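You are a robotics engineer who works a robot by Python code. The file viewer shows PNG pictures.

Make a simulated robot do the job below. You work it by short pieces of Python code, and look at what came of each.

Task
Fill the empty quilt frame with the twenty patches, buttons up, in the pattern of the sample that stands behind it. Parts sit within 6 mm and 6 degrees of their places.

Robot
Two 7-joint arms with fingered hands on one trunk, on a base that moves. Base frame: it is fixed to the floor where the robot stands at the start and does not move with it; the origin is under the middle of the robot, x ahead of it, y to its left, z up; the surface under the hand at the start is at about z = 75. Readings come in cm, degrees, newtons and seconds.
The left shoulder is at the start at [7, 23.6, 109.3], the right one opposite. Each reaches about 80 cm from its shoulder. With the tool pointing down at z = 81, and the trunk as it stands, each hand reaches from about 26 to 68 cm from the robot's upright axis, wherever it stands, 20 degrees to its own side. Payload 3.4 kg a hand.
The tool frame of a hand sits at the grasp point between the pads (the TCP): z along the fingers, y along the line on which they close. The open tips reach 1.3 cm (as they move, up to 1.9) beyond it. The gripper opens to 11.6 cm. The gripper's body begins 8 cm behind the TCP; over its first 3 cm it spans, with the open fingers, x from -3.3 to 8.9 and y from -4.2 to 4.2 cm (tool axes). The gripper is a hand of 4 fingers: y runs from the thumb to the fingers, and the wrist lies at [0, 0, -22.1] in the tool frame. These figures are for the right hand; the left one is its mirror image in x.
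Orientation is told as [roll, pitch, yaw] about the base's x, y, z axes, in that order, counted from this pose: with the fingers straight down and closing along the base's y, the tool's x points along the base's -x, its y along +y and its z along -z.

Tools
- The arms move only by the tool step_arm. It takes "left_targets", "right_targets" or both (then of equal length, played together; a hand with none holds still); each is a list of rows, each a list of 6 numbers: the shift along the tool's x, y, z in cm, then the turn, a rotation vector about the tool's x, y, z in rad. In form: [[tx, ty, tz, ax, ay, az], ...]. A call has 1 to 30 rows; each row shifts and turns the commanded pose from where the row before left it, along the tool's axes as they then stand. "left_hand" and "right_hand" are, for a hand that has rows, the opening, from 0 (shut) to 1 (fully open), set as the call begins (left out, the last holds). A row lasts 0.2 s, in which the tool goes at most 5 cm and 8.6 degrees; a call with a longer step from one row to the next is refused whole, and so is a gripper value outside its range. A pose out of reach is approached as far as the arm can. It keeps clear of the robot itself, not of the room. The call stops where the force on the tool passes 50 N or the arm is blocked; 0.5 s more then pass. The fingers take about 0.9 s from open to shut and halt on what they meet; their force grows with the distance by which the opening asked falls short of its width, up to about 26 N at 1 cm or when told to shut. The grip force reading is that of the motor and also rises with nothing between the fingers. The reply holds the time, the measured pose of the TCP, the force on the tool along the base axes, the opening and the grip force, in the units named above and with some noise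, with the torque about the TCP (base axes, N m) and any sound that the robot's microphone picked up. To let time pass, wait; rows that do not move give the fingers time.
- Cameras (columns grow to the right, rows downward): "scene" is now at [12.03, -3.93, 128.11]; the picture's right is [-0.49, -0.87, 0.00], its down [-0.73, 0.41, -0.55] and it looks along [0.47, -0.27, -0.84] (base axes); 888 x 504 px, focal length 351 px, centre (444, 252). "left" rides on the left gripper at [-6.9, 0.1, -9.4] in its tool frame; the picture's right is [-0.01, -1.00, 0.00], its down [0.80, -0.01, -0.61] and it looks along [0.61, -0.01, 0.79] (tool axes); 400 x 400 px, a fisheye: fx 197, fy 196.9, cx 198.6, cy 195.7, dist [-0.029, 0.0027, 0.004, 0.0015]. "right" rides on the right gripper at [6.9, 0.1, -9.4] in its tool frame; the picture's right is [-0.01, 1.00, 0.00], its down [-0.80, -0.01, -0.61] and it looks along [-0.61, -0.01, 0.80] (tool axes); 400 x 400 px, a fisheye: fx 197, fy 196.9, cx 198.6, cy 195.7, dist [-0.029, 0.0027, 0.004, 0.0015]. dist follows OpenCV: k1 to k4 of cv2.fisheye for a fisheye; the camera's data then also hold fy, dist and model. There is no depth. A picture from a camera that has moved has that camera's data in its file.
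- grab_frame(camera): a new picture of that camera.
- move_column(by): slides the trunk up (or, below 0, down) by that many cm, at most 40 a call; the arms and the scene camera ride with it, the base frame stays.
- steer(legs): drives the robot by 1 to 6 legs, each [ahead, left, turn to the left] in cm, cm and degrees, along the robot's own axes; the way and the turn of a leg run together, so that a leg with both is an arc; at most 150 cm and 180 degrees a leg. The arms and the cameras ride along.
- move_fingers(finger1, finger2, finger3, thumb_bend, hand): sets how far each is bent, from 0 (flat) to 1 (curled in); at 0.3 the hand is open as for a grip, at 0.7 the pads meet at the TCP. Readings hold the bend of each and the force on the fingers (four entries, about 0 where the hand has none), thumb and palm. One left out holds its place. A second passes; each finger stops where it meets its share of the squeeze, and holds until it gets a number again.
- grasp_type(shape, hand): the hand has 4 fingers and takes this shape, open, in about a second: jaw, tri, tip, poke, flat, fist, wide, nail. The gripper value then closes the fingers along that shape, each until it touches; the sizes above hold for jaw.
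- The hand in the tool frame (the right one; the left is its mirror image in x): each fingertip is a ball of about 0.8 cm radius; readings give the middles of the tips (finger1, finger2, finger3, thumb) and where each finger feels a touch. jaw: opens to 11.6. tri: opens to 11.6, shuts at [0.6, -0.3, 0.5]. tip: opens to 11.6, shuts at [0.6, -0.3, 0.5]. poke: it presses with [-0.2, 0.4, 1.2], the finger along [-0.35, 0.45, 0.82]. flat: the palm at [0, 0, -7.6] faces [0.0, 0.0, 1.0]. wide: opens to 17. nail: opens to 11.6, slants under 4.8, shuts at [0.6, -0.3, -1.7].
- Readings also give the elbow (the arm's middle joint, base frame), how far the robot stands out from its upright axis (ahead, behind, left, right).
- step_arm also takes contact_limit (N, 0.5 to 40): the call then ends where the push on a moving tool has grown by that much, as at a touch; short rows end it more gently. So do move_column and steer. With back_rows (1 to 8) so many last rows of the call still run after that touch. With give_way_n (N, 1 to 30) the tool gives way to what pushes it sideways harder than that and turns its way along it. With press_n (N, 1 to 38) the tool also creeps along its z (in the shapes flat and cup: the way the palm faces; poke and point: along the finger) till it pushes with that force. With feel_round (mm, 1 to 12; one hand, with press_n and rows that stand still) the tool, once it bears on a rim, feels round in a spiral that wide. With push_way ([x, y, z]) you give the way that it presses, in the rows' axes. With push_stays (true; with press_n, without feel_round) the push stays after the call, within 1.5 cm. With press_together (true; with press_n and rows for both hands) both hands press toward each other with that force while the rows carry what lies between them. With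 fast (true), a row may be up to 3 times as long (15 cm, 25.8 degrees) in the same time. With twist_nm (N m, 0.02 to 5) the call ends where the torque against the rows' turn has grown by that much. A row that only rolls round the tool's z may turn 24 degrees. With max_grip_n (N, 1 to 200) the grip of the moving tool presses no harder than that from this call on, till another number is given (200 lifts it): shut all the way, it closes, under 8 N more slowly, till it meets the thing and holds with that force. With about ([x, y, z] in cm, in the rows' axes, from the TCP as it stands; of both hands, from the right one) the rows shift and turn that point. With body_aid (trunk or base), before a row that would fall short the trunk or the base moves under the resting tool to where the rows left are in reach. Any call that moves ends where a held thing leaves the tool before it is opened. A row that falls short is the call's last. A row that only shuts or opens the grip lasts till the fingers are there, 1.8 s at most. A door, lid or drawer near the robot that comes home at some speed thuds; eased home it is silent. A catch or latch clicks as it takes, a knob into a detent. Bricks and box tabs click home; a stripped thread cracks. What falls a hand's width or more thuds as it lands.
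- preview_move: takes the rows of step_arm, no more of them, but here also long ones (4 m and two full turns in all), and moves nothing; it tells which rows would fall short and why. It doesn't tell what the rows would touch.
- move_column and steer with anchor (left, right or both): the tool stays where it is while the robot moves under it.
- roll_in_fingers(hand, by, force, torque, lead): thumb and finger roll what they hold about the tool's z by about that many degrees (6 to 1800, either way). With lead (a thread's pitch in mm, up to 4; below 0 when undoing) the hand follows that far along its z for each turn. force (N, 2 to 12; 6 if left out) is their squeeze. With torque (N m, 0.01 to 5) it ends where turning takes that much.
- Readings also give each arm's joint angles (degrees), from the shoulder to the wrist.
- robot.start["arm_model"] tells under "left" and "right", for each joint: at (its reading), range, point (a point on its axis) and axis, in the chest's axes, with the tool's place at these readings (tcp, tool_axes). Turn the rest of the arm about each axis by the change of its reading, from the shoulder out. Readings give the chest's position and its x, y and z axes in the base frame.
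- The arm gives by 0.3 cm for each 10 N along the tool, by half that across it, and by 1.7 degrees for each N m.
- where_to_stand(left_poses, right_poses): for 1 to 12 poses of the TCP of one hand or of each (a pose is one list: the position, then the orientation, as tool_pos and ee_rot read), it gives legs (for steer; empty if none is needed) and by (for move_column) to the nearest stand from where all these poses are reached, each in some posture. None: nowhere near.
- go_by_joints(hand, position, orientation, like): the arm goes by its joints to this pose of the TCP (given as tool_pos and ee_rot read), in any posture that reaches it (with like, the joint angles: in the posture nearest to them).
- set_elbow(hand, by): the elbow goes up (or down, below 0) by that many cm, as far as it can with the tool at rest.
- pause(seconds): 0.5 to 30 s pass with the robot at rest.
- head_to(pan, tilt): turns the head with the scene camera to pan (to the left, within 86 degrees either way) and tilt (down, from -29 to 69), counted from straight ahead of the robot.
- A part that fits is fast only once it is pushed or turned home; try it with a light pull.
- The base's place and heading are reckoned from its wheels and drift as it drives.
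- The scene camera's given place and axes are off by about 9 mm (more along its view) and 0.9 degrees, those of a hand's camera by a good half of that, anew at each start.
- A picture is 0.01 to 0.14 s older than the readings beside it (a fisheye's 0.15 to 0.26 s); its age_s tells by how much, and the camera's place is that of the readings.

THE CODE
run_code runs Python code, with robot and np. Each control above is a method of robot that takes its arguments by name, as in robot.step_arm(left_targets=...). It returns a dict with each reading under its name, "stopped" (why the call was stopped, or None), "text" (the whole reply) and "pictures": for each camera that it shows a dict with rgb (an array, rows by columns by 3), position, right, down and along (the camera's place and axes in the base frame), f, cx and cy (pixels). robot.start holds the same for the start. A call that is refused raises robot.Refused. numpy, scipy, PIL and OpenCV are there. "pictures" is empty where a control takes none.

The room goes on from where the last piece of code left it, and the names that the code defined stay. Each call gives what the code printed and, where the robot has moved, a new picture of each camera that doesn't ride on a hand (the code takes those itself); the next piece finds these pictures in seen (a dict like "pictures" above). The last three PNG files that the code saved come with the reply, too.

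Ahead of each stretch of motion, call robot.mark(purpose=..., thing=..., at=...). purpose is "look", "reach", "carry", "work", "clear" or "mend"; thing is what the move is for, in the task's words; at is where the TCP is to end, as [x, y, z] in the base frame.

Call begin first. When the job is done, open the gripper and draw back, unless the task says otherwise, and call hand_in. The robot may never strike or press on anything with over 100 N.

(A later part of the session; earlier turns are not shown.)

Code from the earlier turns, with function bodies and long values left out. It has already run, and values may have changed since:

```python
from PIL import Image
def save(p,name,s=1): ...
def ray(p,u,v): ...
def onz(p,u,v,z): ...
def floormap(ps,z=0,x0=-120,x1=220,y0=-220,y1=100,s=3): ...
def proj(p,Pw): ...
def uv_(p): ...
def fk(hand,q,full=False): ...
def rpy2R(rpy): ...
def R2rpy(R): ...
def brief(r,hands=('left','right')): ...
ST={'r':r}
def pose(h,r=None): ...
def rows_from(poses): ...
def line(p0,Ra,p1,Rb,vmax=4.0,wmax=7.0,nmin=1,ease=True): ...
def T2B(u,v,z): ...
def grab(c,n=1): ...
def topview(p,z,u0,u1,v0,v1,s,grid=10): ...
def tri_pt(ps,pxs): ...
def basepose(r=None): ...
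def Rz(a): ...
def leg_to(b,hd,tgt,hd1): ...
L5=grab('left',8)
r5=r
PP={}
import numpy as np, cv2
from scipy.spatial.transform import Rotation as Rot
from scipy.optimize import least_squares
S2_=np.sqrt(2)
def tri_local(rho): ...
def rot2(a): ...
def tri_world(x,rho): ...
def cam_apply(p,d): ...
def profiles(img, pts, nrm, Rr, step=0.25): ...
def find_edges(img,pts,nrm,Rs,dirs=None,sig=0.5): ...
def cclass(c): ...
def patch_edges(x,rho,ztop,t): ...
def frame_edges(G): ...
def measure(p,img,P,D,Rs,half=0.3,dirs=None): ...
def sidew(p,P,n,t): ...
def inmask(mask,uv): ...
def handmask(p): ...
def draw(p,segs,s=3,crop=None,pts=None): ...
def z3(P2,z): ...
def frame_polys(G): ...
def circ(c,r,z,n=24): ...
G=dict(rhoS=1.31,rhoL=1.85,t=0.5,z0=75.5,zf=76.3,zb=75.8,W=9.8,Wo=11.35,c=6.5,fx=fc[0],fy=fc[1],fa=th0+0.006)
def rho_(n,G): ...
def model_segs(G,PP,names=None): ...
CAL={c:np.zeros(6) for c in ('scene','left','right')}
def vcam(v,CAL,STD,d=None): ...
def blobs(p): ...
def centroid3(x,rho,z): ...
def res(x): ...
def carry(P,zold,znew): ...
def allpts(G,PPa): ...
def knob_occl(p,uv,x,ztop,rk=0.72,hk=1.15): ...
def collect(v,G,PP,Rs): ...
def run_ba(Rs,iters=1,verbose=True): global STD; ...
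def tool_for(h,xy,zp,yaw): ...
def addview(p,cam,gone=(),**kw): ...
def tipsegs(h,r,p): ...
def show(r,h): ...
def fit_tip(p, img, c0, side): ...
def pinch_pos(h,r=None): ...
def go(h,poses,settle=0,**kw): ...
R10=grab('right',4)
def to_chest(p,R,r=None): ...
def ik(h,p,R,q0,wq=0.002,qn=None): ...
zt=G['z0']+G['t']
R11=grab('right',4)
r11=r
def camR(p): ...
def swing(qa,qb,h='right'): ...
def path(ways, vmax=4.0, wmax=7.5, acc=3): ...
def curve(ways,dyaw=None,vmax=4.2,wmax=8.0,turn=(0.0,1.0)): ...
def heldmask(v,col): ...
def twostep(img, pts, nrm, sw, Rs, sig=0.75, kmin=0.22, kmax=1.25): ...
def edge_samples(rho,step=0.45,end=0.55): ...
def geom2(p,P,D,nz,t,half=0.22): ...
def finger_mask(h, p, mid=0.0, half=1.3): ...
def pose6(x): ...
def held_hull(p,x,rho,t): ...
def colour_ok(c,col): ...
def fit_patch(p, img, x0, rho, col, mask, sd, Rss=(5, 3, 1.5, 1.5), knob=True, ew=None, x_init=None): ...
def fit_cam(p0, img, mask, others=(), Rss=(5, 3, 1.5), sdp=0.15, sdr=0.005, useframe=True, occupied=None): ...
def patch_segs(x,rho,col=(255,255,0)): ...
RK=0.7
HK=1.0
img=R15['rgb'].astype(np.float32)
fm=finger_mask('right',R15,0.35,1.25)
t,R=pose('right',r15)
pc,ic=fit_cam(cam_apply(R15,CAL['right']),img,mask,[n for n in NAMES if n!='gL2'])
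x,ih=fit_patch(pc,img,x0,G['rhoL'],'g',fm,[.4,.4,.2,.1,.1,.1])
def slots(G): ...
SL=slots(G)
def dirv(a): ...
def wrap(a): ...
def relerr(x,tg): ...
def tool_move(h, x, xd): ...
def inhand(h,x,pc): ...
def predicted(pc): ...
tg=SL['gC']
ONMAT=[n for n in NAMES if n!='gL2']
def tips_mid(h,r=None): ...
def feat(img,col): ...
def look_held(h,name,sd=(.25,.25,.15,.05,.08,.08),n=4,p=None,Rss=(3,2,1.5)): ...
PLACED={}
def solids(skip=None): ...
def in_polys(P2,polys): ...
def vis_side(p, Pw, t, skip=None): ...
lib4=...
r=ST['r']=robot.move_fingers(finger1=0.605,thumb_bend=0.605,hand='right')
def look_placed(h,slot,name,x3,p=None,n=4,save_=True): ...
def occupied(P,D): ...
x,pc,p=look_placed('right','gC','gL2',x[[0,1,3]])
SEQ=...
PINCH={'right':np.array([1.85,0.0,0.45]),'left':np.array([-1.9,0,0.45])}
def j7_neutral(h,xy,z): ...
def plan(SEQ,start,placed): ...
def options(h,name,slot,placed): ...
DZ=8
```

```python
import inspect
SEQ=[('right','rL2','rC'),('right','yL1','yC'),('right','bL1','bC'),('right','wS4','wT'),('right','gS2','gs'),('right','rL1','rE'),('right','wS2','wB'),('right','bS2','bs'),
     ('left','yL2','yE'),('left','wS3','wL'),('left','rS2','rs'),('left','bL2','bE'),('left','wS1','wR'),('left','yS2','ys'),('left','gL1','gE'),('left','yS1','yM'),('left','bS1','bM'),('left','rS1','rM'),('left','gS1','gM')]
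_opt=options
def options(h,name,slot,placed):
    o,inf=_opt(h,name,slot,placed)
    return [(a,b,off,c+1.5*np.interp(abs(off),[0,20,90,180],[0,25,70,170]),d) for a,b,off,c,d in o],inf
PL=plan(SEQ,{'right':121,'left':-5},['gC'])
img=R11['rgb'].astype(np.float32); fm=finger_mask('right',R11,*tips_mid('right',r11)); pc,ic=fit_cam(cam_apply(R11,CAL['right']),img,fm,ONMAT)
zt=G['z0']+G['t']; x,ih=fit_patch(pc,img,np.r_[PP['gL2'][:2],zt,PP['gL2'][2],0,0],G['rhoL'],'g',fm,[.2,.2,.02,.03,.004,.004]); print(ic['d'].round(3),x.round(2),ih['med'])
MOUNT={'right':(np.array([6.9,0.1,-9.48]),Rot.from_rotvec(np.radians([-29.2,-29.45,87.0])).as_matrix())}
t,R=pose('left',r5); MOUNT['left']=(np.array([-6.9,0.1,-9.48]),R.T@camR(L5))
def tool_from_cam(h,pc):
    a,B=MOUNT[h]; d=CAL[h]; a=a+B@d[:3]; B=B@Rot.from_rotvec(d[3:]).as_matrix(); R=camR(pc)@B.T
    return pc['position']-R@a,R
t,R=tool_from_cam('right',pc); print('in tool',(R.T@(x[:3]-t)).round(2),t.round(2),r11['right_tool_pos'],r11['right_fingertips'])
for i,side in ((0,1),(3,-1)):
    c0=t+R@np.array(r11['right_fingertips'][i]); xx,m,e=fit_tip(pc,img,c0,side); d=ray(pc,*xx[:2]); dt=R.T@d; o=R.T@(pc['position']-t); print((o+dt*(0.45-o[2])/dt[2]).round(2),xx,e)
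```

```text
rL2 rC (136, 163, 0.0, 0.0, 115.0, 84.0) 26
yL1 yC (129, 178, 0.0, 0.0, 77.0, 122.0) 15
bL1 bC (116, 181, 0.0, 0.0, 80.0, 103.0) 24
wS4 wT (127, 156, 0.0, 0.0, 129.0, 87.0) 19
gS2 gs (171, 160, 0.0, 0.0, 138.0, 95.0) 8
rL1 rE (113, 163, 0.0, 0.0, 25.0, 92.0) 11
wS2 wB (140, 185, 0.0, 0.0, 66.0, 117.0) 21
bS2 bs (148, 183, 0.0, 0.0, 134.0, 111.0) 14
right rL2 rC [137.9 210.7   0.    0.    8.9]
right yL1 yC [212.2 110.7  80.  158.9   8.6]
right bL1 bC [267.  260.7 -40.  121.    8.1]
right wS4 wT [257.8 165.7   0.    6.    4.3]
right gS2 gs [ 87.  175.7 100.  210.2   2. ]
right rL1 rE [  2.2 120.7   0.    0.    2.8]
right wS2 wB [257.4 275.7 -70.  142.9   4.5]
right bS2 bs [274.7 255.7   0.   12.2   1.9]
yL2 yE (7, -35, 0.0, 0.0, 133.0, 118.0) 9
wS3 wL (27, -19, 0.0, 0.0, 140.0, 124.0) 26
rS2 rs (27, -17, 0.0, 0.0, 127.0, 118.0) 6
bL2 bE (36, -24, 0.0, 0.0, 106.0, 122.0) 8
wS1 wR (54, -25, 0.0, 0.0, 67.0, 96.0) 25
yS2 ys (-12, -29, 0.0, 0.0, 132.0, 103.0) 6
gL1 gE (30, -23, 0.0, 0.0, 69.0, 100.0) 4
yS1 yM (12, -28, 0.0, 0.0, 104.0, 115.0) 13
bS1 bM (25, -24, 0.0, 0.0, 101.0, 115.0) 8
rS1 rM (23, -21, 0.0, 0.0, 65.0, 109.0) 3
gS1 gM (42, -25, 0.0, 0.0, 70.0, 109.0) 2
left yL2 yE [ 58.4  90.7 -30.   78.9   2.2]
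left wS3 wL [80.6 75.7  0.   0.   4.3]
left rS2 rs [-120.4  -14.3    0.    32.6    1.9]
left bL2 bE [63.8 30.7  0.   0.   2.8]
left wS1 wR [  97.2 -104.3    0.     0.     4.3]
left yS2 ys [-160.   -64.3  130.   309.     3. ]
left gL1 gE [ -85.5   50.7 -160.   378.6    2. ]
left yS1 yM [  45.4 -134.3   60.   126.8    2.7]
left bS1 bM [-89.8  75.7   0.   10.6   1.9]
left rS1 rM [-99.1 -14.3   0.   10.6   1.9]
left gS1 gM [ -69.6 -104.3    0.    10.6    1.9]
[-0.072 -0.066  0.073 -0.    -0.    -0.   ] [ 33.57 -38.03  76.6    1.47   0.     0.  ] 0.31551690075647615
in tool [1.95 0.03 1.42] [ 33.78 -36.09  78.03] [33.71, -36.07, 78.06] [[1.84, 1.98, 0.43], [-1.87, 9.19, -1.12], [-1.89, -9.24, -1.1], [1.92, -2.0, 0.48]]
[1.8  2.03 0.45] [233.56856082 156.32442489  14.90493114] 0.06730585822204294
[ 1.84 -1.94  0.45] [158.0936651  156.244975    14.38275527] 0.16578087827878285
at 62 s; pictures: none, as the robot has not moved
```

```python
SEQ=[('right','rL2','rC'),('right','yL1','yC'),('right','bL1','bC'),('right','wS4','wT'),('right','gS2','gs'),('right','rL1','rE'),('right','wS2','wR'),('right','bS2','bs'),
     ('left','wS1','wB'),('left','yL2','yE'),('left','wS3','wL'),('left','rS2','rs'),('left','bL2','bE'),('left','yS2','ys'),('left','gL1','gE'),('left','yS1','yM'),('left','bS1','bM'),('left','rS1','rM'),('left','gS1','gM')]
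import io,contextlib
buf=io.StringIO()
with contextlib.redirect_stdout(buf): PL=plan(SEQ,{'right':121,'left':-5},['gC'])
print('\n'.join(l for l in buf.getvalue().split('\n') if l.startswith(('left','right'))))
WORD=dict(r='red',g='green',b='blue',y='yellow',w='white')
def thing(n): return ('large ' if n[1]=='L' else 'small ')+WORD[n[0]]+' patch'
def yaw_now(h):
    y=R2rpy(pose(h)[1])[2]; ref=ST.get('yaw_'+h,y); return ref+(y-ref+180)%360-180
def travel(h,p1,R1,yaw1,zt,turn=(0.1,0.9),vmax=4.2):
    p0,Ra=pose(h); d=p1[:2]-p0[:2]; L=np.linalg.norm(d); e=d/L*min(3.0,L/3)
    ways=[(p0,Ra)]
    if p0[2]<zt-0.3: ways+=[np.r_[p0[:2],p0[2]+0.6*(zt-p0[2])],np.r_[p0[:2]+0.15*e,zt],np.r_[p0[:2]+e,zt+0.5]]
    else: turn=(0,turn[1])
    ways+=[np.r_[p1[:2]-e,zt+0.5],np.r_[p1[:2]-0.15*e,zt],np.r_[p1[:2],p1[2]+0.5*(zt-p1[2])],(p1,R1)]
    Q,sL,_,_=path(ways); dy=yaw1-yaw_now(h)
    rem=Rot.from_matrix((Rz(dy)@Ra).T@R1).as_rotvec(); off=PINCH[h]
    # the pinch point follows the curve; the turn runs between lift-off and arrival
    Qp=Q+np.linspace(0,1,len(Q))[:,None]*0
    o0=Ra@off; o1=R1@off
    ways2=[(ways[0][0]+o0,Ra)]+[w+(o0 if np.linalg.norm(w[:2]-p0[:2])<np.linalg.norm(w[:2]-p1[:2]) else o1) for w in ways[1:-1]]+[(p1+o1,R1)]
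    Q,sL,_,_=path(ways2)
    rise=max(0,zt-p0[2])*0.6; drop=max(0,zt-p1[2])*0.5
    a0=rise/sL[-1]; a1=1-drop/sL[-1]
    so=np.clip((sL/sL[-1]-a0)/(a1-a0),0,1)
    slow=1+1.6*np.exp(-sL/1.5)+1.6*np.exp(-(sL[-1]-sL)/1.5)
    cost=np.r_[0,np.cumsum(np.maximum(np.diff(sL)/vmax*slow[1:],np.abs(np.diff(so))*max(abs(dy),np.degrees(np.linalg.norm(rem)))/8.1))]
    for n in range(max(2,int(np.ceil(cost[-1]))),80):
        cs=np.linspace(0,cost[-1],n+1); a=np.interp(cs,cost,so); P=np.stack([np.interp(cs,cost,Q[:,k]) for k in range(3)],1)
        Rs=[Rz(dy*q)@Ra@Rot.from_rotvec(rem*q).as_matrix() for q in a]; out=[(p-R@off,R) for p,R in zip(P,Rs)]
        rows=np.array(rows_from(out))
        if np.linalg.norm(rows[:,:3],axis=1).max()<=4.9 and np.degrees(np.linalg.norm(rows[:,3:],axis=1).max())<=8.5: return out
def run(h,ps,settle=1,check=True,**kw):
    rows=rows_from(ps)
    if check:
        tx=robot.preview_move(**{h+'_targets':rows[:30]})['text']
        if not tx.startswith('every row'): print(tx); raise RuntimeError('not in reach')
    rows=rows+[[0.]*6]*settle
    while rows:
        r=ST['r']=robot.step_arm(**{h+'_targets':rows[:30]},**kw); rows=rows[30:]
        if r['stopped']: print('STOPPED',r['stopped']); break
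    return r
def short(h,r=None):
    r=r or ST['r']; f=r[h+'_fingertips']
    print('t',r['t'],r[h+'_tool_pos'],r[h+'_ee_rot'],'F',r.get(h+'_mean force',r[h+'_ft_force']),'tips',f[0],f[3],'ff',r[h+'_finger forces'][0],r[h+'_finger forces'][4],'q',np.round(r[h+'_joint angles']).astype(int).tolist(),*[l for l in r['text'].split('\n') if 'sound' in l or 'heard' in l])
def look_mat(h,name,p=None,Rss=(4,2,1.5),fname='a.png'):
    p=p or grab(h,3); img=p['rgb'].astype(np.float32); rho=G['rho'+name[1]]; fm=finger_mask(h,p,*tips_mid(h))
    pc,ic=fit_cam(cam_apply(p,CAL[h]),img,fm,[n for n in ONMAT if n!=name],occupied=occupied)
    x,ih=fit_patch(pc,img,np.r_[PP[name][:2],G['z0']+G['t'],PP[name][2],0,0],rho,name[0],fm,[.3,.3,.04,.04,.004,.004],Rss=Rss)
    t,R=tool_from_cam(h,pc); it=R.T@(x[:3]-t)
    print('cam',ic['n'],ic['d'][:3].round(2),round(ic['med'],2),'| patch',ih['per'],round(ih['med'],2),'moved',(x[:2]-PP[name][:2]).round(2),round(np.degrees(wrap(x[3]-PP[name][2])),1),'z',x[2].round(2),'| in tool',it.round(2))
    if fname: Image.fromarray(draw(pc,patch_segs(x,rho)[:1],5,(90,60,310,220),pts=ih['m'])).save(fname)
    return x,pc,p,it
def reach(name):
    h,slot,y0,y1,off=PL[name]; zt=G['z0']+G['t']
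    p1,R1=tool_for(h,PP[name],zt+2.4,y0)
    ps=travel(h,p1,R1,y0,82.0)
    robot.mark(purpose='reach',thing=thing(name),at=[float(q) for q in p1-[0,0,1.35]])
    r=run(h,ps); ST['yaw_'+h]=y0; short(h); print('aim',p1.round(2),len(ps)-1,'rows')
    return look_mat(h,name)
robot.mark(purpose='clear',thing='large green patch',at=[float(q) for q in pose('right')[0]+[0,0,8]])
r=ST['r']=robot.move_column(by=8); short('right'); DZ=0; ST['yaw_right']=121
x,pc,p,it=reach('rL2')
```

```text
right rL2 rC [137.9 210.7   0.    0.    8.9]
right yL1 yC [212.2 110.7  80.  158.9   8.6]
right bL1 bC [267.  260.7 -40.  121.    8.1]
right wS4 wT [257.8 165.7   0.    6.    4.3]
right gS2 gs [ 87.  175.7 100.  210.2   2. ]
right rL1 rE [  2.2 120.7   0.    0.    2.8]
right wS2 wR [ 57.4 165.7  90.  175.    5.3]
right bS2 bs [274.7 255.7   0.    1.6   3.3]
left wS1 wB [  7.2  75.7 -90.  185.6   1.9]
left yL2 yE [ 78.4 110.7 -10.   51.6   3. ]
left wS3 wL [80.6 75.7  0.   0.   4.3]
left rS2 rs [-120.4  -14.3    0.    32.6    1.9]
left bL2 bE [63.8 30.7  0.   0.   2.8]
left yS2 ys [-160.   -64.3  130.   309.     3. ]
left gL1 gE [ -85.5   50.7 -160.   378.6    2. ]
left yS1 yM [  45.4 -134.3   60.   126.8    2.7]
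left bS1 bM [-89.8  75.7   0.   10.6   1.9]
left rS1 rM [-99.1 -14.3   0.   10.6   1.9]
left gS1 gM [ -69.6 -104.3    0.    10.6    1.9]
t 63.4 [38.92, -26.7, 87.38] [8.1, -1.6, 120.7] F [-0.3, -0.8, 0.1] tips [1.88, 2.36, 0.48] [1.84, -2.19, 0.41] ff 0.0 0.0 q [79, 21, -92, 104, -96, 92, 38]
t 65.4 [34.34, -47.55, 79.3] [-0.1, 0.4, 137.6] F [-0.3, 0.3, -0.5] tips [1.88, 2.36, 0.48] [1.84, -2.19, 0.41] ff 0.0 0.0 q [72, 65, -99, 120, -111, 72, -3]
aim [ 34.19 -47.56  79.49] 7 rows
cam 62 [-0.02 -0.07 -0.05] 0.12 | patch [8, 13, 8] 0.3 moved [0.03 0.01] -0.2 z 76.69 | in tool [1.64 0.02 2.65]
at 65 s; pictures: scene, a.png
```

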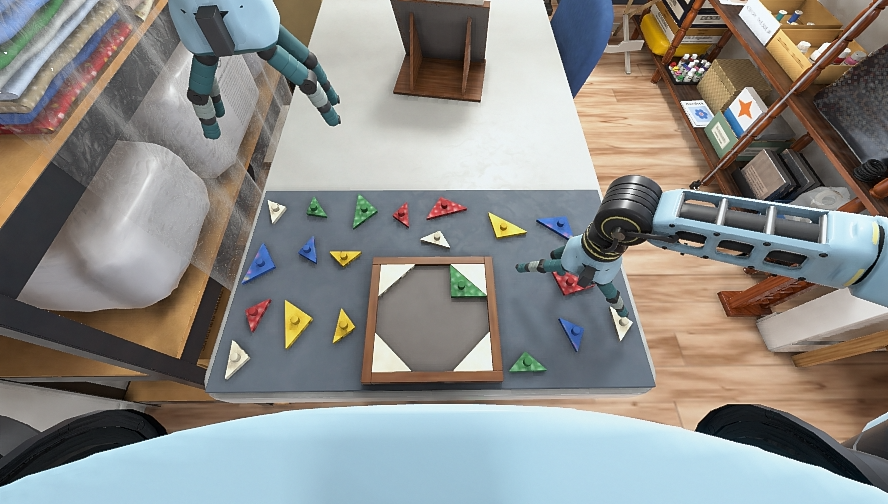

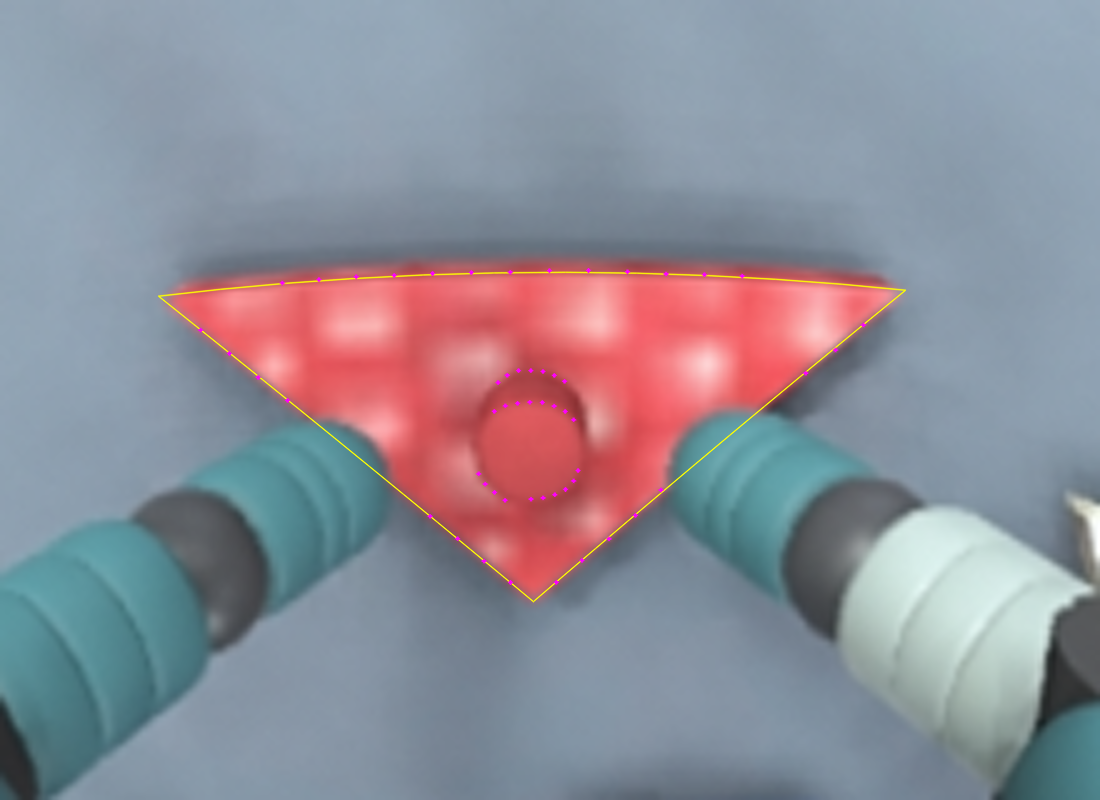

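```python
lib4=lib4.replace("cov=cov,per=","cov=cov,raw=(Pl,m,nn,w,len(i)),per="); exec(lib4)
R20=p
for pp,nm,rr in ((R20,'rL2',ST['r']),(R11,'gL2',r11),(R10,'gL2',r11)):
    img=pp['rgb'].astype(np.float32); fm=finger_mask('right',pp,*tips_mid('right',rr))
    pc_,ic=fit_cam(cam_apply(pp,CAL['right']),img,fm,[n for n in ONMAT if n!=nm])
    x_,ih=fit_patch(pc_,img,np.r_[PP[nm][:2],G['z0']+G['t'],PP[nm][2],0,0],G['rhoL'],nm[0],fm,[.3,.3,.04,.04,.004,.004])
    Pl,m,nn,w,k=ih['raw']; top=(np.arange(len(Pl))>=k)&(Pl[:,2]>0.5); base=(np.arange(len(Pl))>=k)&~top
    def res(q):
        P=Pl.copy(); P[:k,:2]*=q[3]; P[top,:2]*=q[4]/RK; P[base,:2]*=q[5]/RK; P[top,2]=q[6]
        c,Rm=pose6(np.r_[q[:2],G['z0']+G['t'],q[2],0,0]); return ((proj(pc_,P@Rm.T+c)[0]-m)*nn).sum(1)*w
    s=least_squares(res,np.r_[x_[:2],x_[3],1,RK,RK,HK],loss='soft_l1',f_scale=0.2); print(nm,'rho',round(s.x[3]*G['rhoL'],3),'top r, base r, h',s.x[4:].round(3),np.median(np.abs(s.fun)).round(2))
```

```text
rL2 rho 1.921 top r, base r, h [0.638 0.656 1.052] 0.08
gL2 rho 1.888 top r, base r, h [0.642 0.67  1.   ] 0.07
gL2 rho 1.886 top r, base r, h [0.642 0.67  0.984] 0.07
at 65 s; pictures: none, as the robot has not moved
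```

```python
RK=0.65; RHO={}
PICKX={'right':1.83,'left':-1.88}
def look_mat(h,name,p=None,Rss=(4,2,1.5),fname='a.png',getrho=True):
    p=p or grab(h,3); img=p['rgb'].astype(np.float32); rho=RHO.get(name,G['rho'+name[1]]); fm=finger_mask(h,p,*tips_mid(h))
    pc,ic=fit_cam(cam_apply(p,CAL[h]),img,fm,[n for n in ONMAT if n!=name],occupied=occupied); zt=G['z0']+G['t']
    x,ih=fit_patch(pc,img,np.r_[PP[name][:2],zt,PP[name][2],0,0],rho,name[0],fm,[.3,.3,.03,.04,.004,.004],Rss=Rss)
    if getrho and min(ih['per'])>=3:
        Pl,m,nn,w,k=ih['raw']
        def res(q):
            P=Pl.copy(); P[:k,:2]*=q[3]; c,Rm=pose6(np.r_[q[:2],zt,q[2],0,0]); return ((proj(pc,P@Rm.T+c)[0]-m)*nn).sum(1)*w
        s=least_squares(res,np.r_[x[:2],x[3],1],loss='soft_l1',f_scale=0.2); x=np.r_[s.x[:2],zt,s.x[2],0,0]
        RHO[name]=rho=float(np.clip(rho*s.x[3],G['rho'+name[1]]-0.03,G['rho'+name[1]]+0.03))
    t,R=tool_from_cam(h,pc); it=R.T@(x[:3]-t)
    print('cam',ic['n'],ic['d'][:3].round(2),round(ic['med'],2),'| patch',ih['per'],round(ih['med'],2),'moved',(x[:2]-PP[name][:2]).round(2),round(np.degrees(wrap(x[3]-PP[name][2])),1),'rho',round(rho,3),'| in tool',it.round(2))
    if fname: Image.fromarray(draw(pc,patch_segs(x,rho)[:1],5,(90,60,310,220),pts=ih['m'])).save(fname)
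    PP[name]=x[[0,1,3]].copy(); inhand(h,x,pc)
    return x,pc,p,it
def descend(name,it,clear=0.10):
    h=PL[name][0]; p0,Ra=pose(h); f=np.array(ST['r'][h+'_fingertips'])
    want=np.array([PICKX[h],(f[0,1]+f[3,1])/2,1.42+clear]); d=Ra@(it-want)
    ps=[(p0+d*[a,a,b],Ra) for a,b in ((0,0),(0.6,0.35),(0.95,0.72),(1,0.93),(1,1))]
    r=run(h,ps,settle=1,check=False); short(h)
    return look_mat(h,name,Rss=(2,1.5),getrho=False)
def pinch(name,b=0.7):
    h=PL[name][0]
    r=ST['r']=robot.move_fingers(finger1=b,thumb_bend=b,hand=h); short(h)
    return look_mat(h,name,Rss=(5,3,1.5),getrho=False)
x,pc,p,it=look_mat('right','rL2',p=R20)
x,pc,p,it=descend('rL2',it)
if abs(it[0]-1.83)<0.15 and abs(it[2]-1.5)<0.12: x,pc,p,it=pinch('rL2')
```

```text
cam 62 [-0.02 -0.07 -0.05] 0.12 | patch [8, 13, 8] 0.21 moved [0.02 0.03] -0.2 rho 1.922 | in tool [1.62 0.02 2.69]
t 66.6 [34.18, -47.44, 78.23] [0.0, 0.4, 137.6] F [0.3, -0.3, 0.6] tips [1.88, 2.36, 0.48] [1.84, -2.19, 0.41] ff 0.1 0.0 q [70, 64, -100, 119, -112, 70, -3]
cam 47 [-0.03  0.07  0.06] 0.07 | patch [8, 13, 8] 0.19 moved [ 0.   -0.01] 0.1 rho 1.922 | in tool [1.79 0.05 1.65]
at 67 s; pictures: scene, a.png
```

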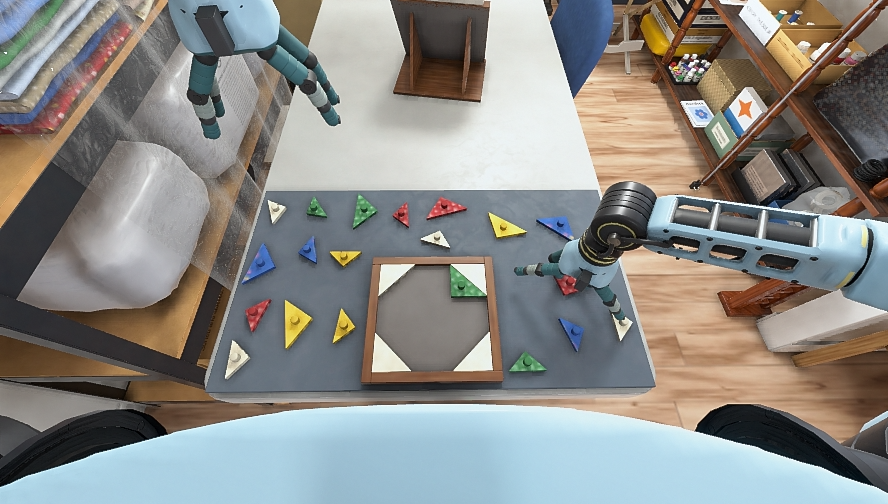

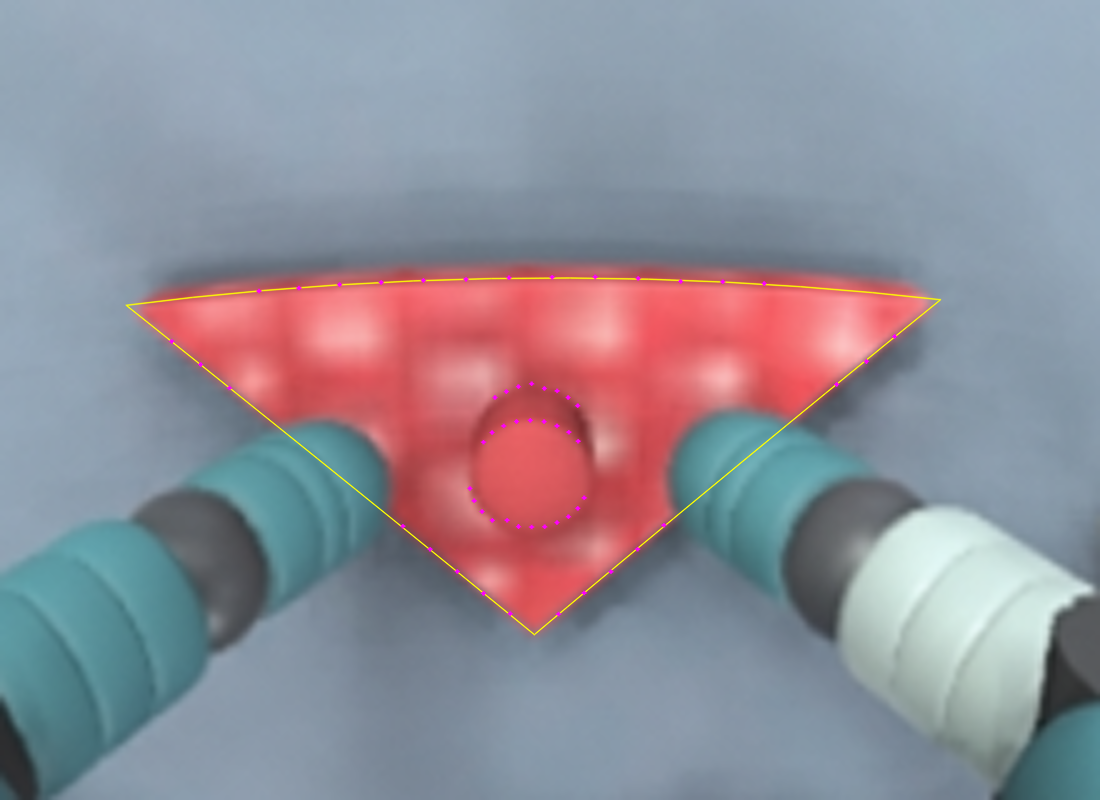

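```python
def nudge_down(name,it,clear=0.08):
    h=PL[name][0]; p0,Ra=pose(h); f=np.array(ST['r'][h+'_fingertips'])
    d=Ra@(it-np.array([PICKX[h],(f[0,1]+f[3,1])/2,1.42+clear]))
    run(h,[(p0,Ra),(p0+d,Ra)],settle=0,check=False); short(h)
nudge_down('rL2',it)
x,pc,p,it=pinch('rL2')
```

```text
t 67.1 [34.1, -47.48, 78.03] [0.0, 0.4, 137.6] F [0.1, -0.2, 1.4] tips [1.88, 2.36, 0.48] [1.84, -2.19, 0.41] ff 0.8 0.1 q [70, 64, -100, 119, -113, 70, -2]
t 68.5 [34.16, -47.37, 78.24] [0.0, 0.6, 137.9] F [0.54, 1.31, 3.23] tips [1.94, 2.06, 0.62] [1.89, -0.51, 0.39] ff 7.4 4.2 q [70, 64, -100, 119, -113, 71, -2]
cam 42 [ 0.11 -0.14  0.04] 0.11 | patch [7, 17, 7] 0.31 moved [-0.32 -0.27] 0.4 rho 1.922 | in tool [1.81 0.63 1.54]
at 68 s; pictures: scene, a.png
```

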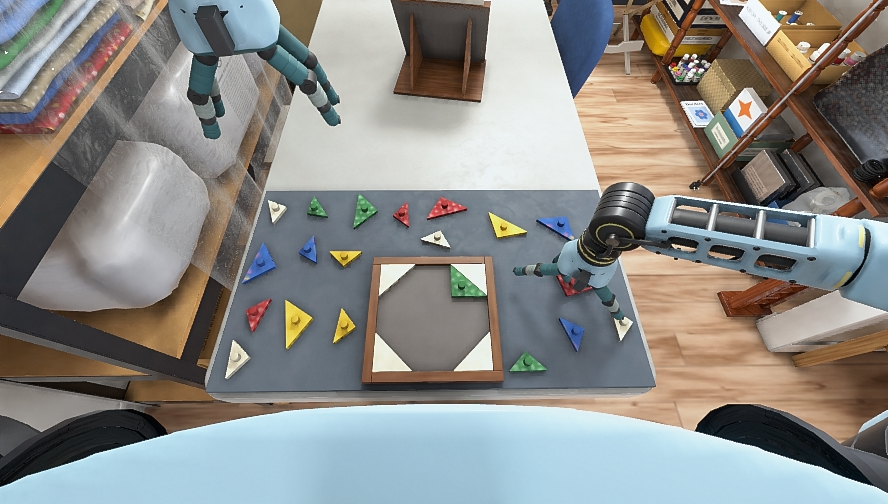

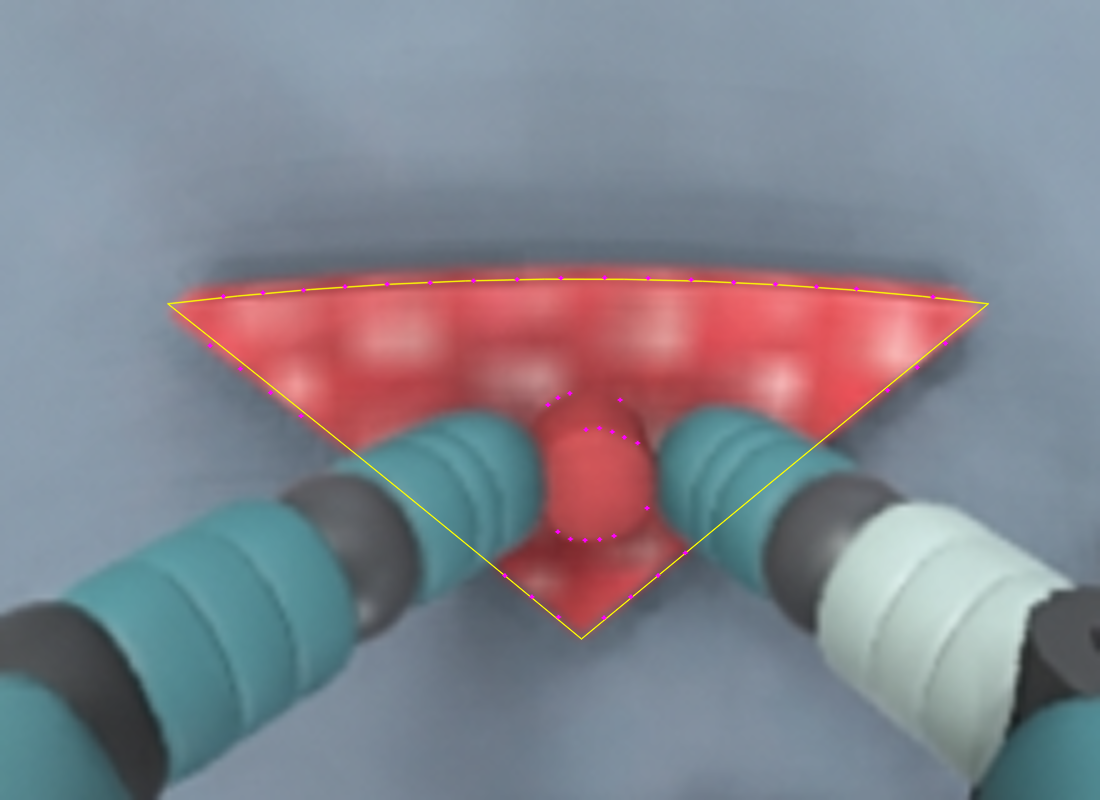

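```python
def seat(slot):
    x=SL[slot].copy(); fc=np.array([G['fx'],G['fy']]); Rm=rot2(G['fa']); q=Rm.T@(x[:2]-fc); ap=Rm.T@dirv(x[2]); k=slot[1]
    out=np.zeros(2); j=np.argmax(np.abs(q)); out[j]=np.sign(q[j])
    if k=='C': d=-ap*0.06
    elif slot[0]=='w': d=-ap*0.12
    elif k=='s': d=-ap*0.09+out*0.13
    elif k=='E': side=ap*S2_+out; d=side*0.09+out*0.13
    else: d=-ap*0.18
    x[:2]+=Rm@d; return x
def clearance(T,polys):
    # smallest separation of a convex polygon from convex polygons (below 0: overlap)
    best=9
    for q in polys:
        s=-9
        for A,B in ((T,q),(q,T)):
            e=np.roll(A,-1,0)-A; n=np.stack([e[:,1],-e[:,0]],1)/np.linalg.norm(e,axis=1)[:,None]
            s=max(s,(((B[None]-A[:,None])*n[:,None]).sum(2)).min(1).max())
        best=min(best,s)
    return best
def entry(slot,name,want=0.22,dmax=0.65):
    tg=seat(slot); polys=solids(slot); rho=G['rho'+name[1]]; polys=[q for q in polys if clearance(tri_world(tg,rho),[q])<1.5]; best=None
    for rad in np.arange(0,dmax+0.01,0.05):
        for a in np.radians(np.arange(0,360,7.5)):
            x=tg+np.r_[rad*dirv(a),0]; c=clearance(tri_world(x,rho),polys); sc=min(c,want)-0.08*rad
            if best is None or sc>best[0]: best=(sc,x,c)
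    return best[1],best[2]
def held_in_tool(h):
    a,B=MOUNT[h]; d=CAL[h]; a=a+B@d[:3]; B=B@Rot.from_rotvec(d[3:]).as_matrix(); c,Rm=ST['ih']
    return a+B@c,B@Rm
def carry(name,hover=1.45):
    h,slot,y0,y1,off=PL[name]; xe,c=entry(slot,name); ST['entry']=xe
    ct,Rt=held_in_tool(h); R0_=rpy2R([0,0,y1]); Rw=R0_@Rt; y1=y1+np.degrees(wrap(xe[2]-np.arctan2(Rw[1,0],Rw[0,0]))); R1=rpy2R([0,0,y1])
    p1=np.r_[xe[:2],G['zf']+hover]-R1@ct
    ps=travel(h,p1,R1,y1,82.6)
    robot.mark(purpose='carry',thing=thing(name),at=[float(q) for q in p1-[0,0,hover]])
    if name in ONMAT: ONMAT.remove(name)
    r=run(h,ps,settle=2); ST['yaw_'+h]=y1; short(h); print('aim',p1.round(2),len(ps)-1,'rows; entry offset',(xe-SL[slot])[:2].round(2),'clear',round(c,2))
    x,pc,p=look_held(h,name,sd=(.25,.25,.12,.05,.1,.1),Rss=(5,3,2,1.5)); print(relerr(x,SL[slot]))
    return x,pc,p
def look_held(h,name,sd=(.25,.25,.1,.05,.08,.08),n=3,p=None,Rss=(3,2,1.5),fname='a.png'):
    p=p or grab(h,n); img=p['rgb'].astype(np.float32); p0=cam_apply(p,CAL[h]); rho=RHO.get(name,G['rho'+name[1]])
    fm=finger_mask(h,p,*tips_mid(h)); x0=predicted(p0)
    mask=fm|cv2.dilate(held_hull(p0,x0,rho,G['t']),np.ones((11,11),np.uint8))
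    for nn,xx in PLACED.values(): cv2.fillConvexPoly(mask,cv2.convexHull(np.round(proj(p0,np.vstack([circ(xx,0.8,G['zf']),circ(xx,0.8,G['zf']+1.05)]))[0]).astype(np.int32)),1)
    pc,ic=fit_cam(p0,img,mask,ONMAT,occupied=occupied); x0=predicted(pc)
    x,ih=fit_patch(pc,img,x0,rho,name[0],fm,sd,Rss=Rss)
    print('cam',ic['n'],ic['d'][:3].round(2),np.degrees(ic['d'][3:]).round(2),round(ic['med'],2),'| patch',ih['per'],round(ih['med'],2),'sd',ih['sd'][:3].round(2),np.degrees(ih['sd'][3:]).round(1))
    inhand(h,x,pc)
    segs=patch_segs(x,rho)+[(z3(tri_world(xx,G['rho'+nn[1]]),G['zf']),(0,255,255)) for nn,xx in PLACED.values()]
    if fname: Image.fromarray(draw(pc,segs,5,(60,40,340,250),pts=ih['m'])).save(fname)
    return x,pc,p
x,pc,p=carry('rL2')
```

```text
STOPPED stopped in row 3 (right hand): the held thing left the tool; the commanded pose is now the measured one
t 69.5 [34.13, -46.96, 80.83] [-0.5, 0.2, 139.8] F [-0.1, -0.6, -0.5] tips [1.93, 1.95, 0.67] [1.81, -0.79, 0.41] ff 0.7 0.8 q [75, 65, -100, 122, -109, 73, -4]
aim [ 40.26 -18.84  80.41] 11 rows; entry offset [-0.19 -0.03] clear 0.23
cam 0 [0. 0. 0.] [0. 0. 0.] 9 | patch [7, 18, 8] 0.1 sd [0.01 0.01 0.02] [0.2 0.6 0.4]
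along apex 21.45 across 22.13 z 1.73 yaw -70.6 tilt -0.4 -3.7
at 70 s; pictures: scene, a.png
```

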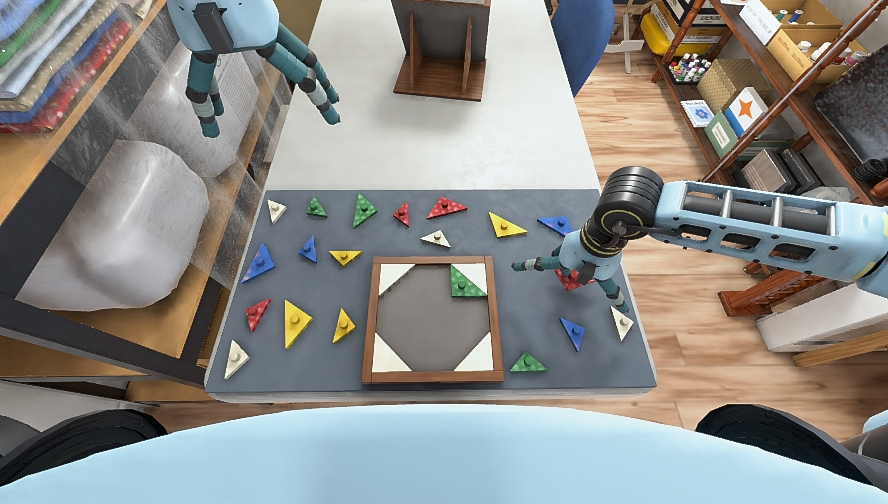

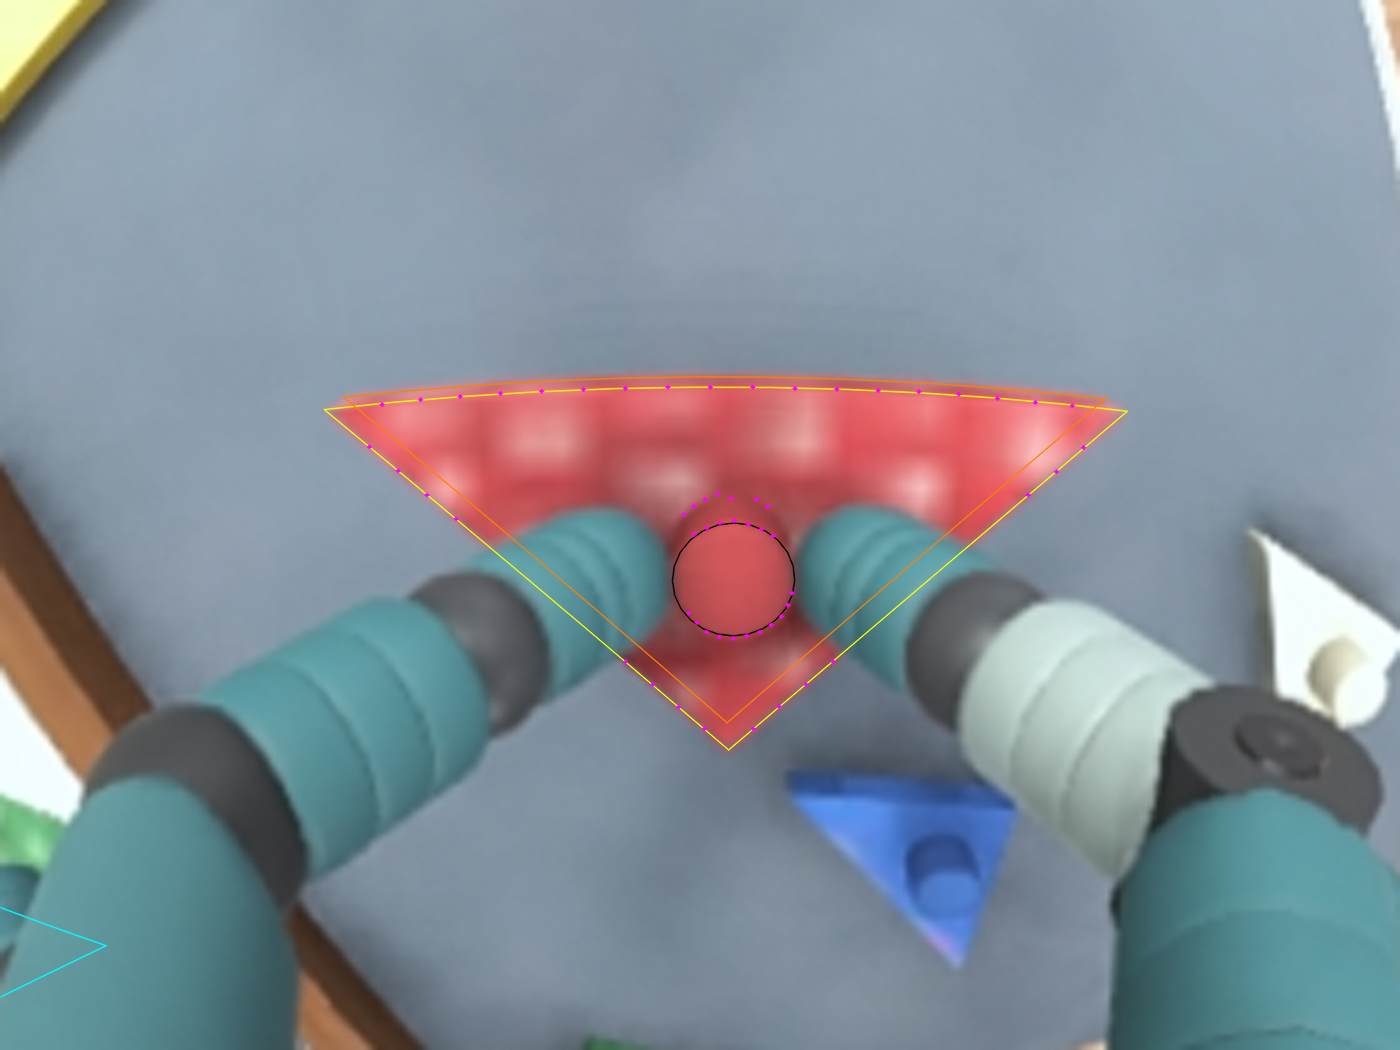

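```python
robot.mark(purpose='mend',thing='large red patch',at=[float(q) for q in pose('right')[0]])
r=ST['r']=robot.move_fingers(finger1=0.72,thumb_bend=0.72,hand='right'); show(r,'right'); ST['yaw_right']=139.8
x,pc,p=look_held('right','rL2',Rss=(5,3,2,1.5)); print(x.round(2),np.degrees(x[3:]).round(1),held_in_tool('right')[0].round(2))
```

```text
t: 70.5; right_tool_pos: [34.13, -47.07, 80.68]; right_ee_rot: [-0.4, 0.4, 139.5]; right_ft_force: [0.4, -0.1, 0.3]; right_mean force: [0.07, 0.07, -0.24]; right_ft_torque: [0.03, 0.01, 0.0]; right_finger_gap: 1.0; right_gripper_force: 5.3; right_shape: fingers; right_bend: [0.61, 0.0, 0.0, 0.7]; right_finger forces: [5.4, 0.0, 0.0, 0.0, 5.4, 0.0]; right_fingertips: [[1.82, 2.08, 0.74], [-1.87, 9.19, -1.12], [-1.89, -9.24, -1.1], [1.87, -0.4, 0.39]]; right_touch: [[1.83, 1.41, 0.61], -, -, [1.75, 0.23, 0.49]]; right_joint angles: [74.6, 65.3, -100.4, 122.3, -109.6, 72.8, -3.4]; right_elbow: [11.53, -65.63, 112.27]; robot x, y, heading: [3.77, -15.36, -14.5]; chest position: [4.05, -15.03, 116.7]
cam 82 [ 0.05 -0.01  0.1 ] [ 0.22 -0.01 -0.05] 0.19 | patch [7, 18, 6] 0.12 sd [0.01 0.01 0.02] [0.2 0.8 0.5]
[ 3.509e+01 -4.872e+01  7.897e+01  2.370e+00 -8.000e-02 -4.000e-02] [135.5  -4.7  -2.4] [1.71 0.69 1.63]
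at 71 s; pictures: scene, a.png
```

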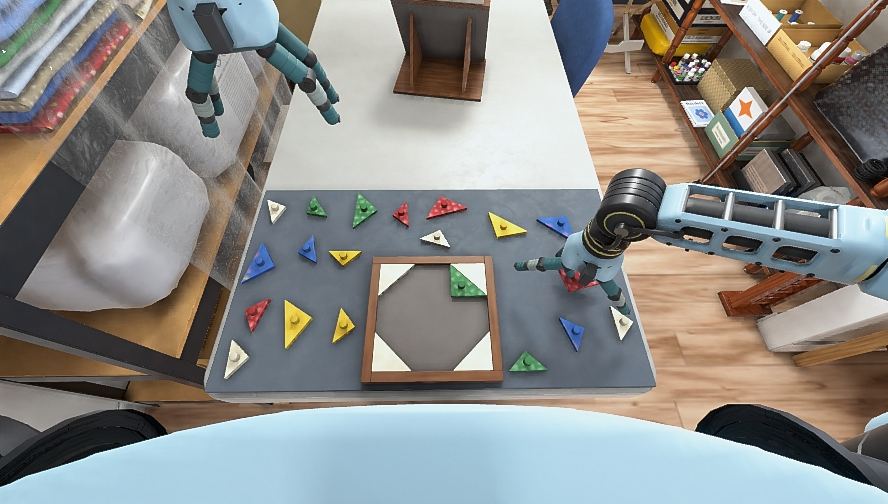

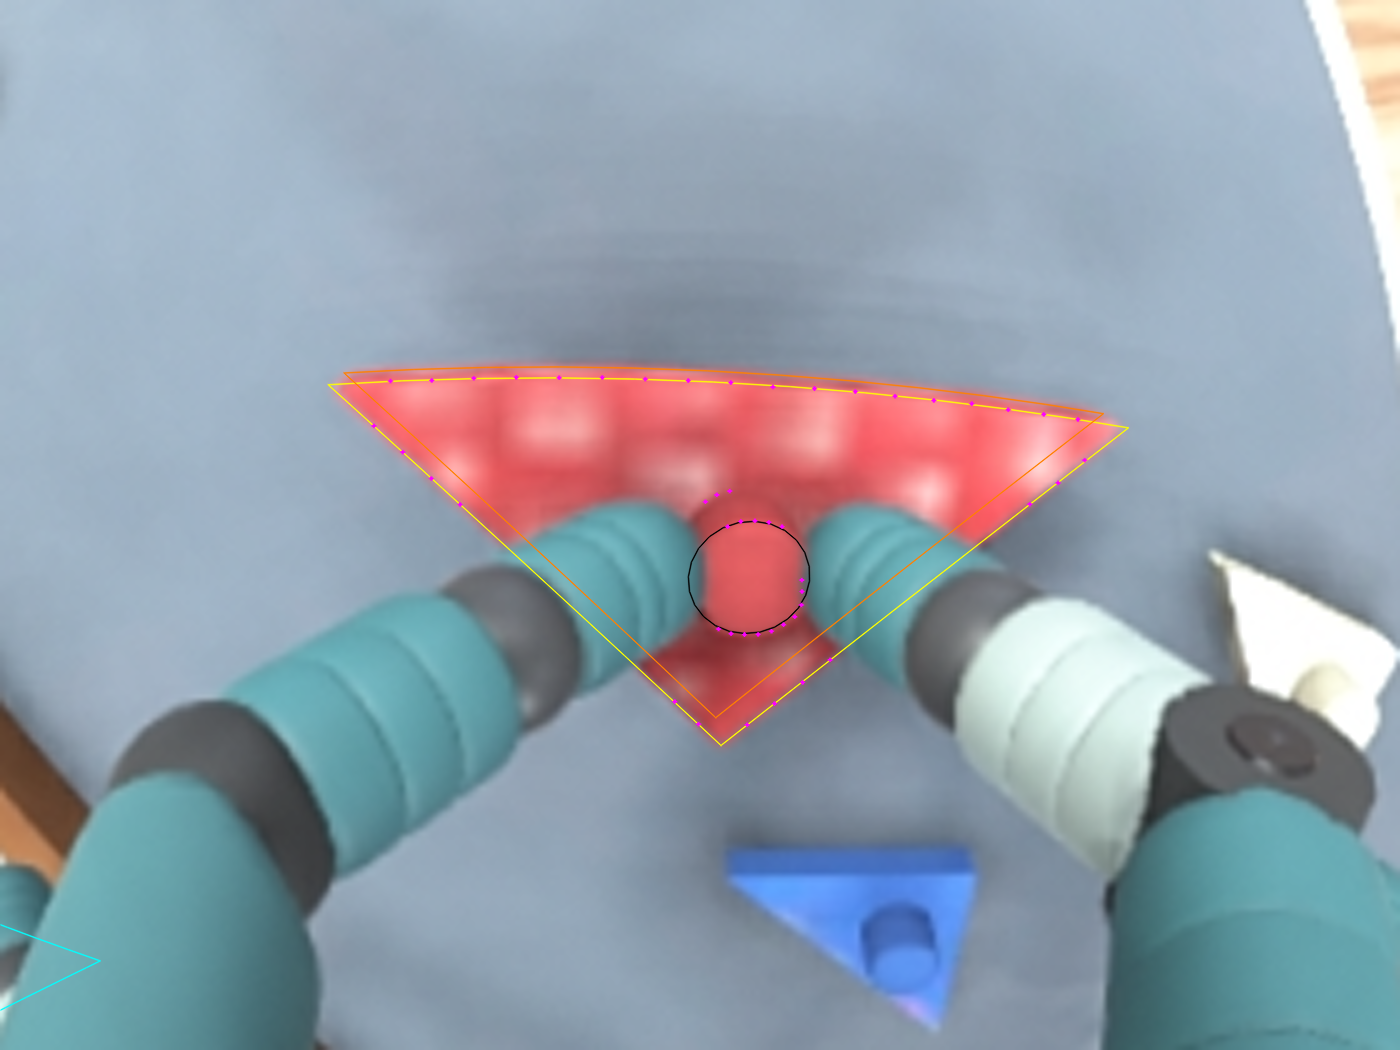

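```python
def idle_clear(h,p,R):
    f=np.array(ST['r'][h+'_fingertips']); best=9
    for q in f[1:3]:
        c=p+R@q
        for nn,xx in PLACED.values():
            best=min(best,np.hypot(max(0,np.linalg.norm(c[:2]-xx[:2])-RK),max(0,c[2]-G['zf']-HK))-0.9)
        best=min(best,c[2]-0.9-G['zf'])
    return best
def tool_for_patch(h,x3,z,k=1.0):
    # tool pose that puts the held patch at x3 (x, y, yaw), height z; k = share of its tilt taken out by the hand
    ct,Rt=held_in_tool(h); Rfull=Rz(np.degrees(x3[2]))@Rt.T; e=R2rpy(Rfull)
    R=rpy2R([e[0]*k,e[1]*k,e[2]]); Rw=R@Rt; R=Rz(np.degrees(wrap(x3[2]-np.arctan2(Rw[1,0],Rw[0,0]))))@R
    return np.r_[x3[:2],z]-R@ct,R
def level_share(h,x3):
    for k in (1,0.85,0.7,0.55,0.4,0.2,0):
        if idle_clear(h,*tool_for_patch(h,x3,G['zf'],k))>0.22: return k
    return 0
def carry(name,hover=1.5,pre=0.0):
    h,slot,y0,y1,off=PL[name]; xe,c=entry(slot,name); ST['entry']=xe
    if pre:
        ct,Rt=held_in_tool(h); a,B=MOUNT[h]; B=B@Rot.from_rotvec(CAL[h][3:]).as_matrix()
        ST['ih']=(ST['ih'][0],B.T@Rot.from_euler('x',pre,degrees=True).as_matrix()@Rt)
    k=level_share(h,xe); p1,R1=tool_for_patch(h,xe,G['zf']+hover,k); yy=R2rpy(R1)[2]; y1=y1+(yy-y1+180)%360-180
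    ps=travel(h,p1,R1,y1,82.6)
    robot.mark(purpose='carry',thing=thing(name),at=[float(q) for q in p1-[0,0,hover]])
    if name in ONMAT: ONMAT.remove(name)
    r=run(h,ps,settle=2); short(h); print('aim',p1.round(2),len(ps)-1,'rows; entry offset',(xe-SL[slot])[:2].round(2),'clear',round(c,2),'level',k)
    if r['stopped']: ST['yaw_'+h]=yaw_now(h); raise RuntimeError('stopped')
    ST['yaw_'+h]=y1
    x,pc,p=look_held(h,name,sd=(.25,.25,.1,.05,.1,.1),Rss=(5,3,2,1.5)); print(relerr(x,SL[slot]),'in tool',held_in_tool(h)[0].round(2))
    return x,pc,p
x,pc,p=carry('rL2')
```

```text
t 73.3 [40.21, -18.66, 80.37] [4.5, 2.6, -145.4] F [0.89, 0.76, -0.93] tips [1.82, 2.08, 0.74] [1.79, -0.44, 0.33] ff 5.2 5.3 q [76, 6, -102, 98, -112, 80, -43]
aim [ 40.21 -18.81  80.42] 11 rows; entry offset [-0.19 -0.03] clear 0.23 level 1
cam 118 [-0.06  0.01  0.  ] [-0.21 -0.28  0.24] 0.13 | patch [7, 15, 7] 0.1 sd [0.01 0.01 0.03] [0.3 0.8 0.5]
along apex 0.09 across -0.21 z 1.67 yaw 2.7 tilt -3.8 -1.0 in tool [1.66 0.76 1.52]
at 73 s; pictures: scene, a.png
```

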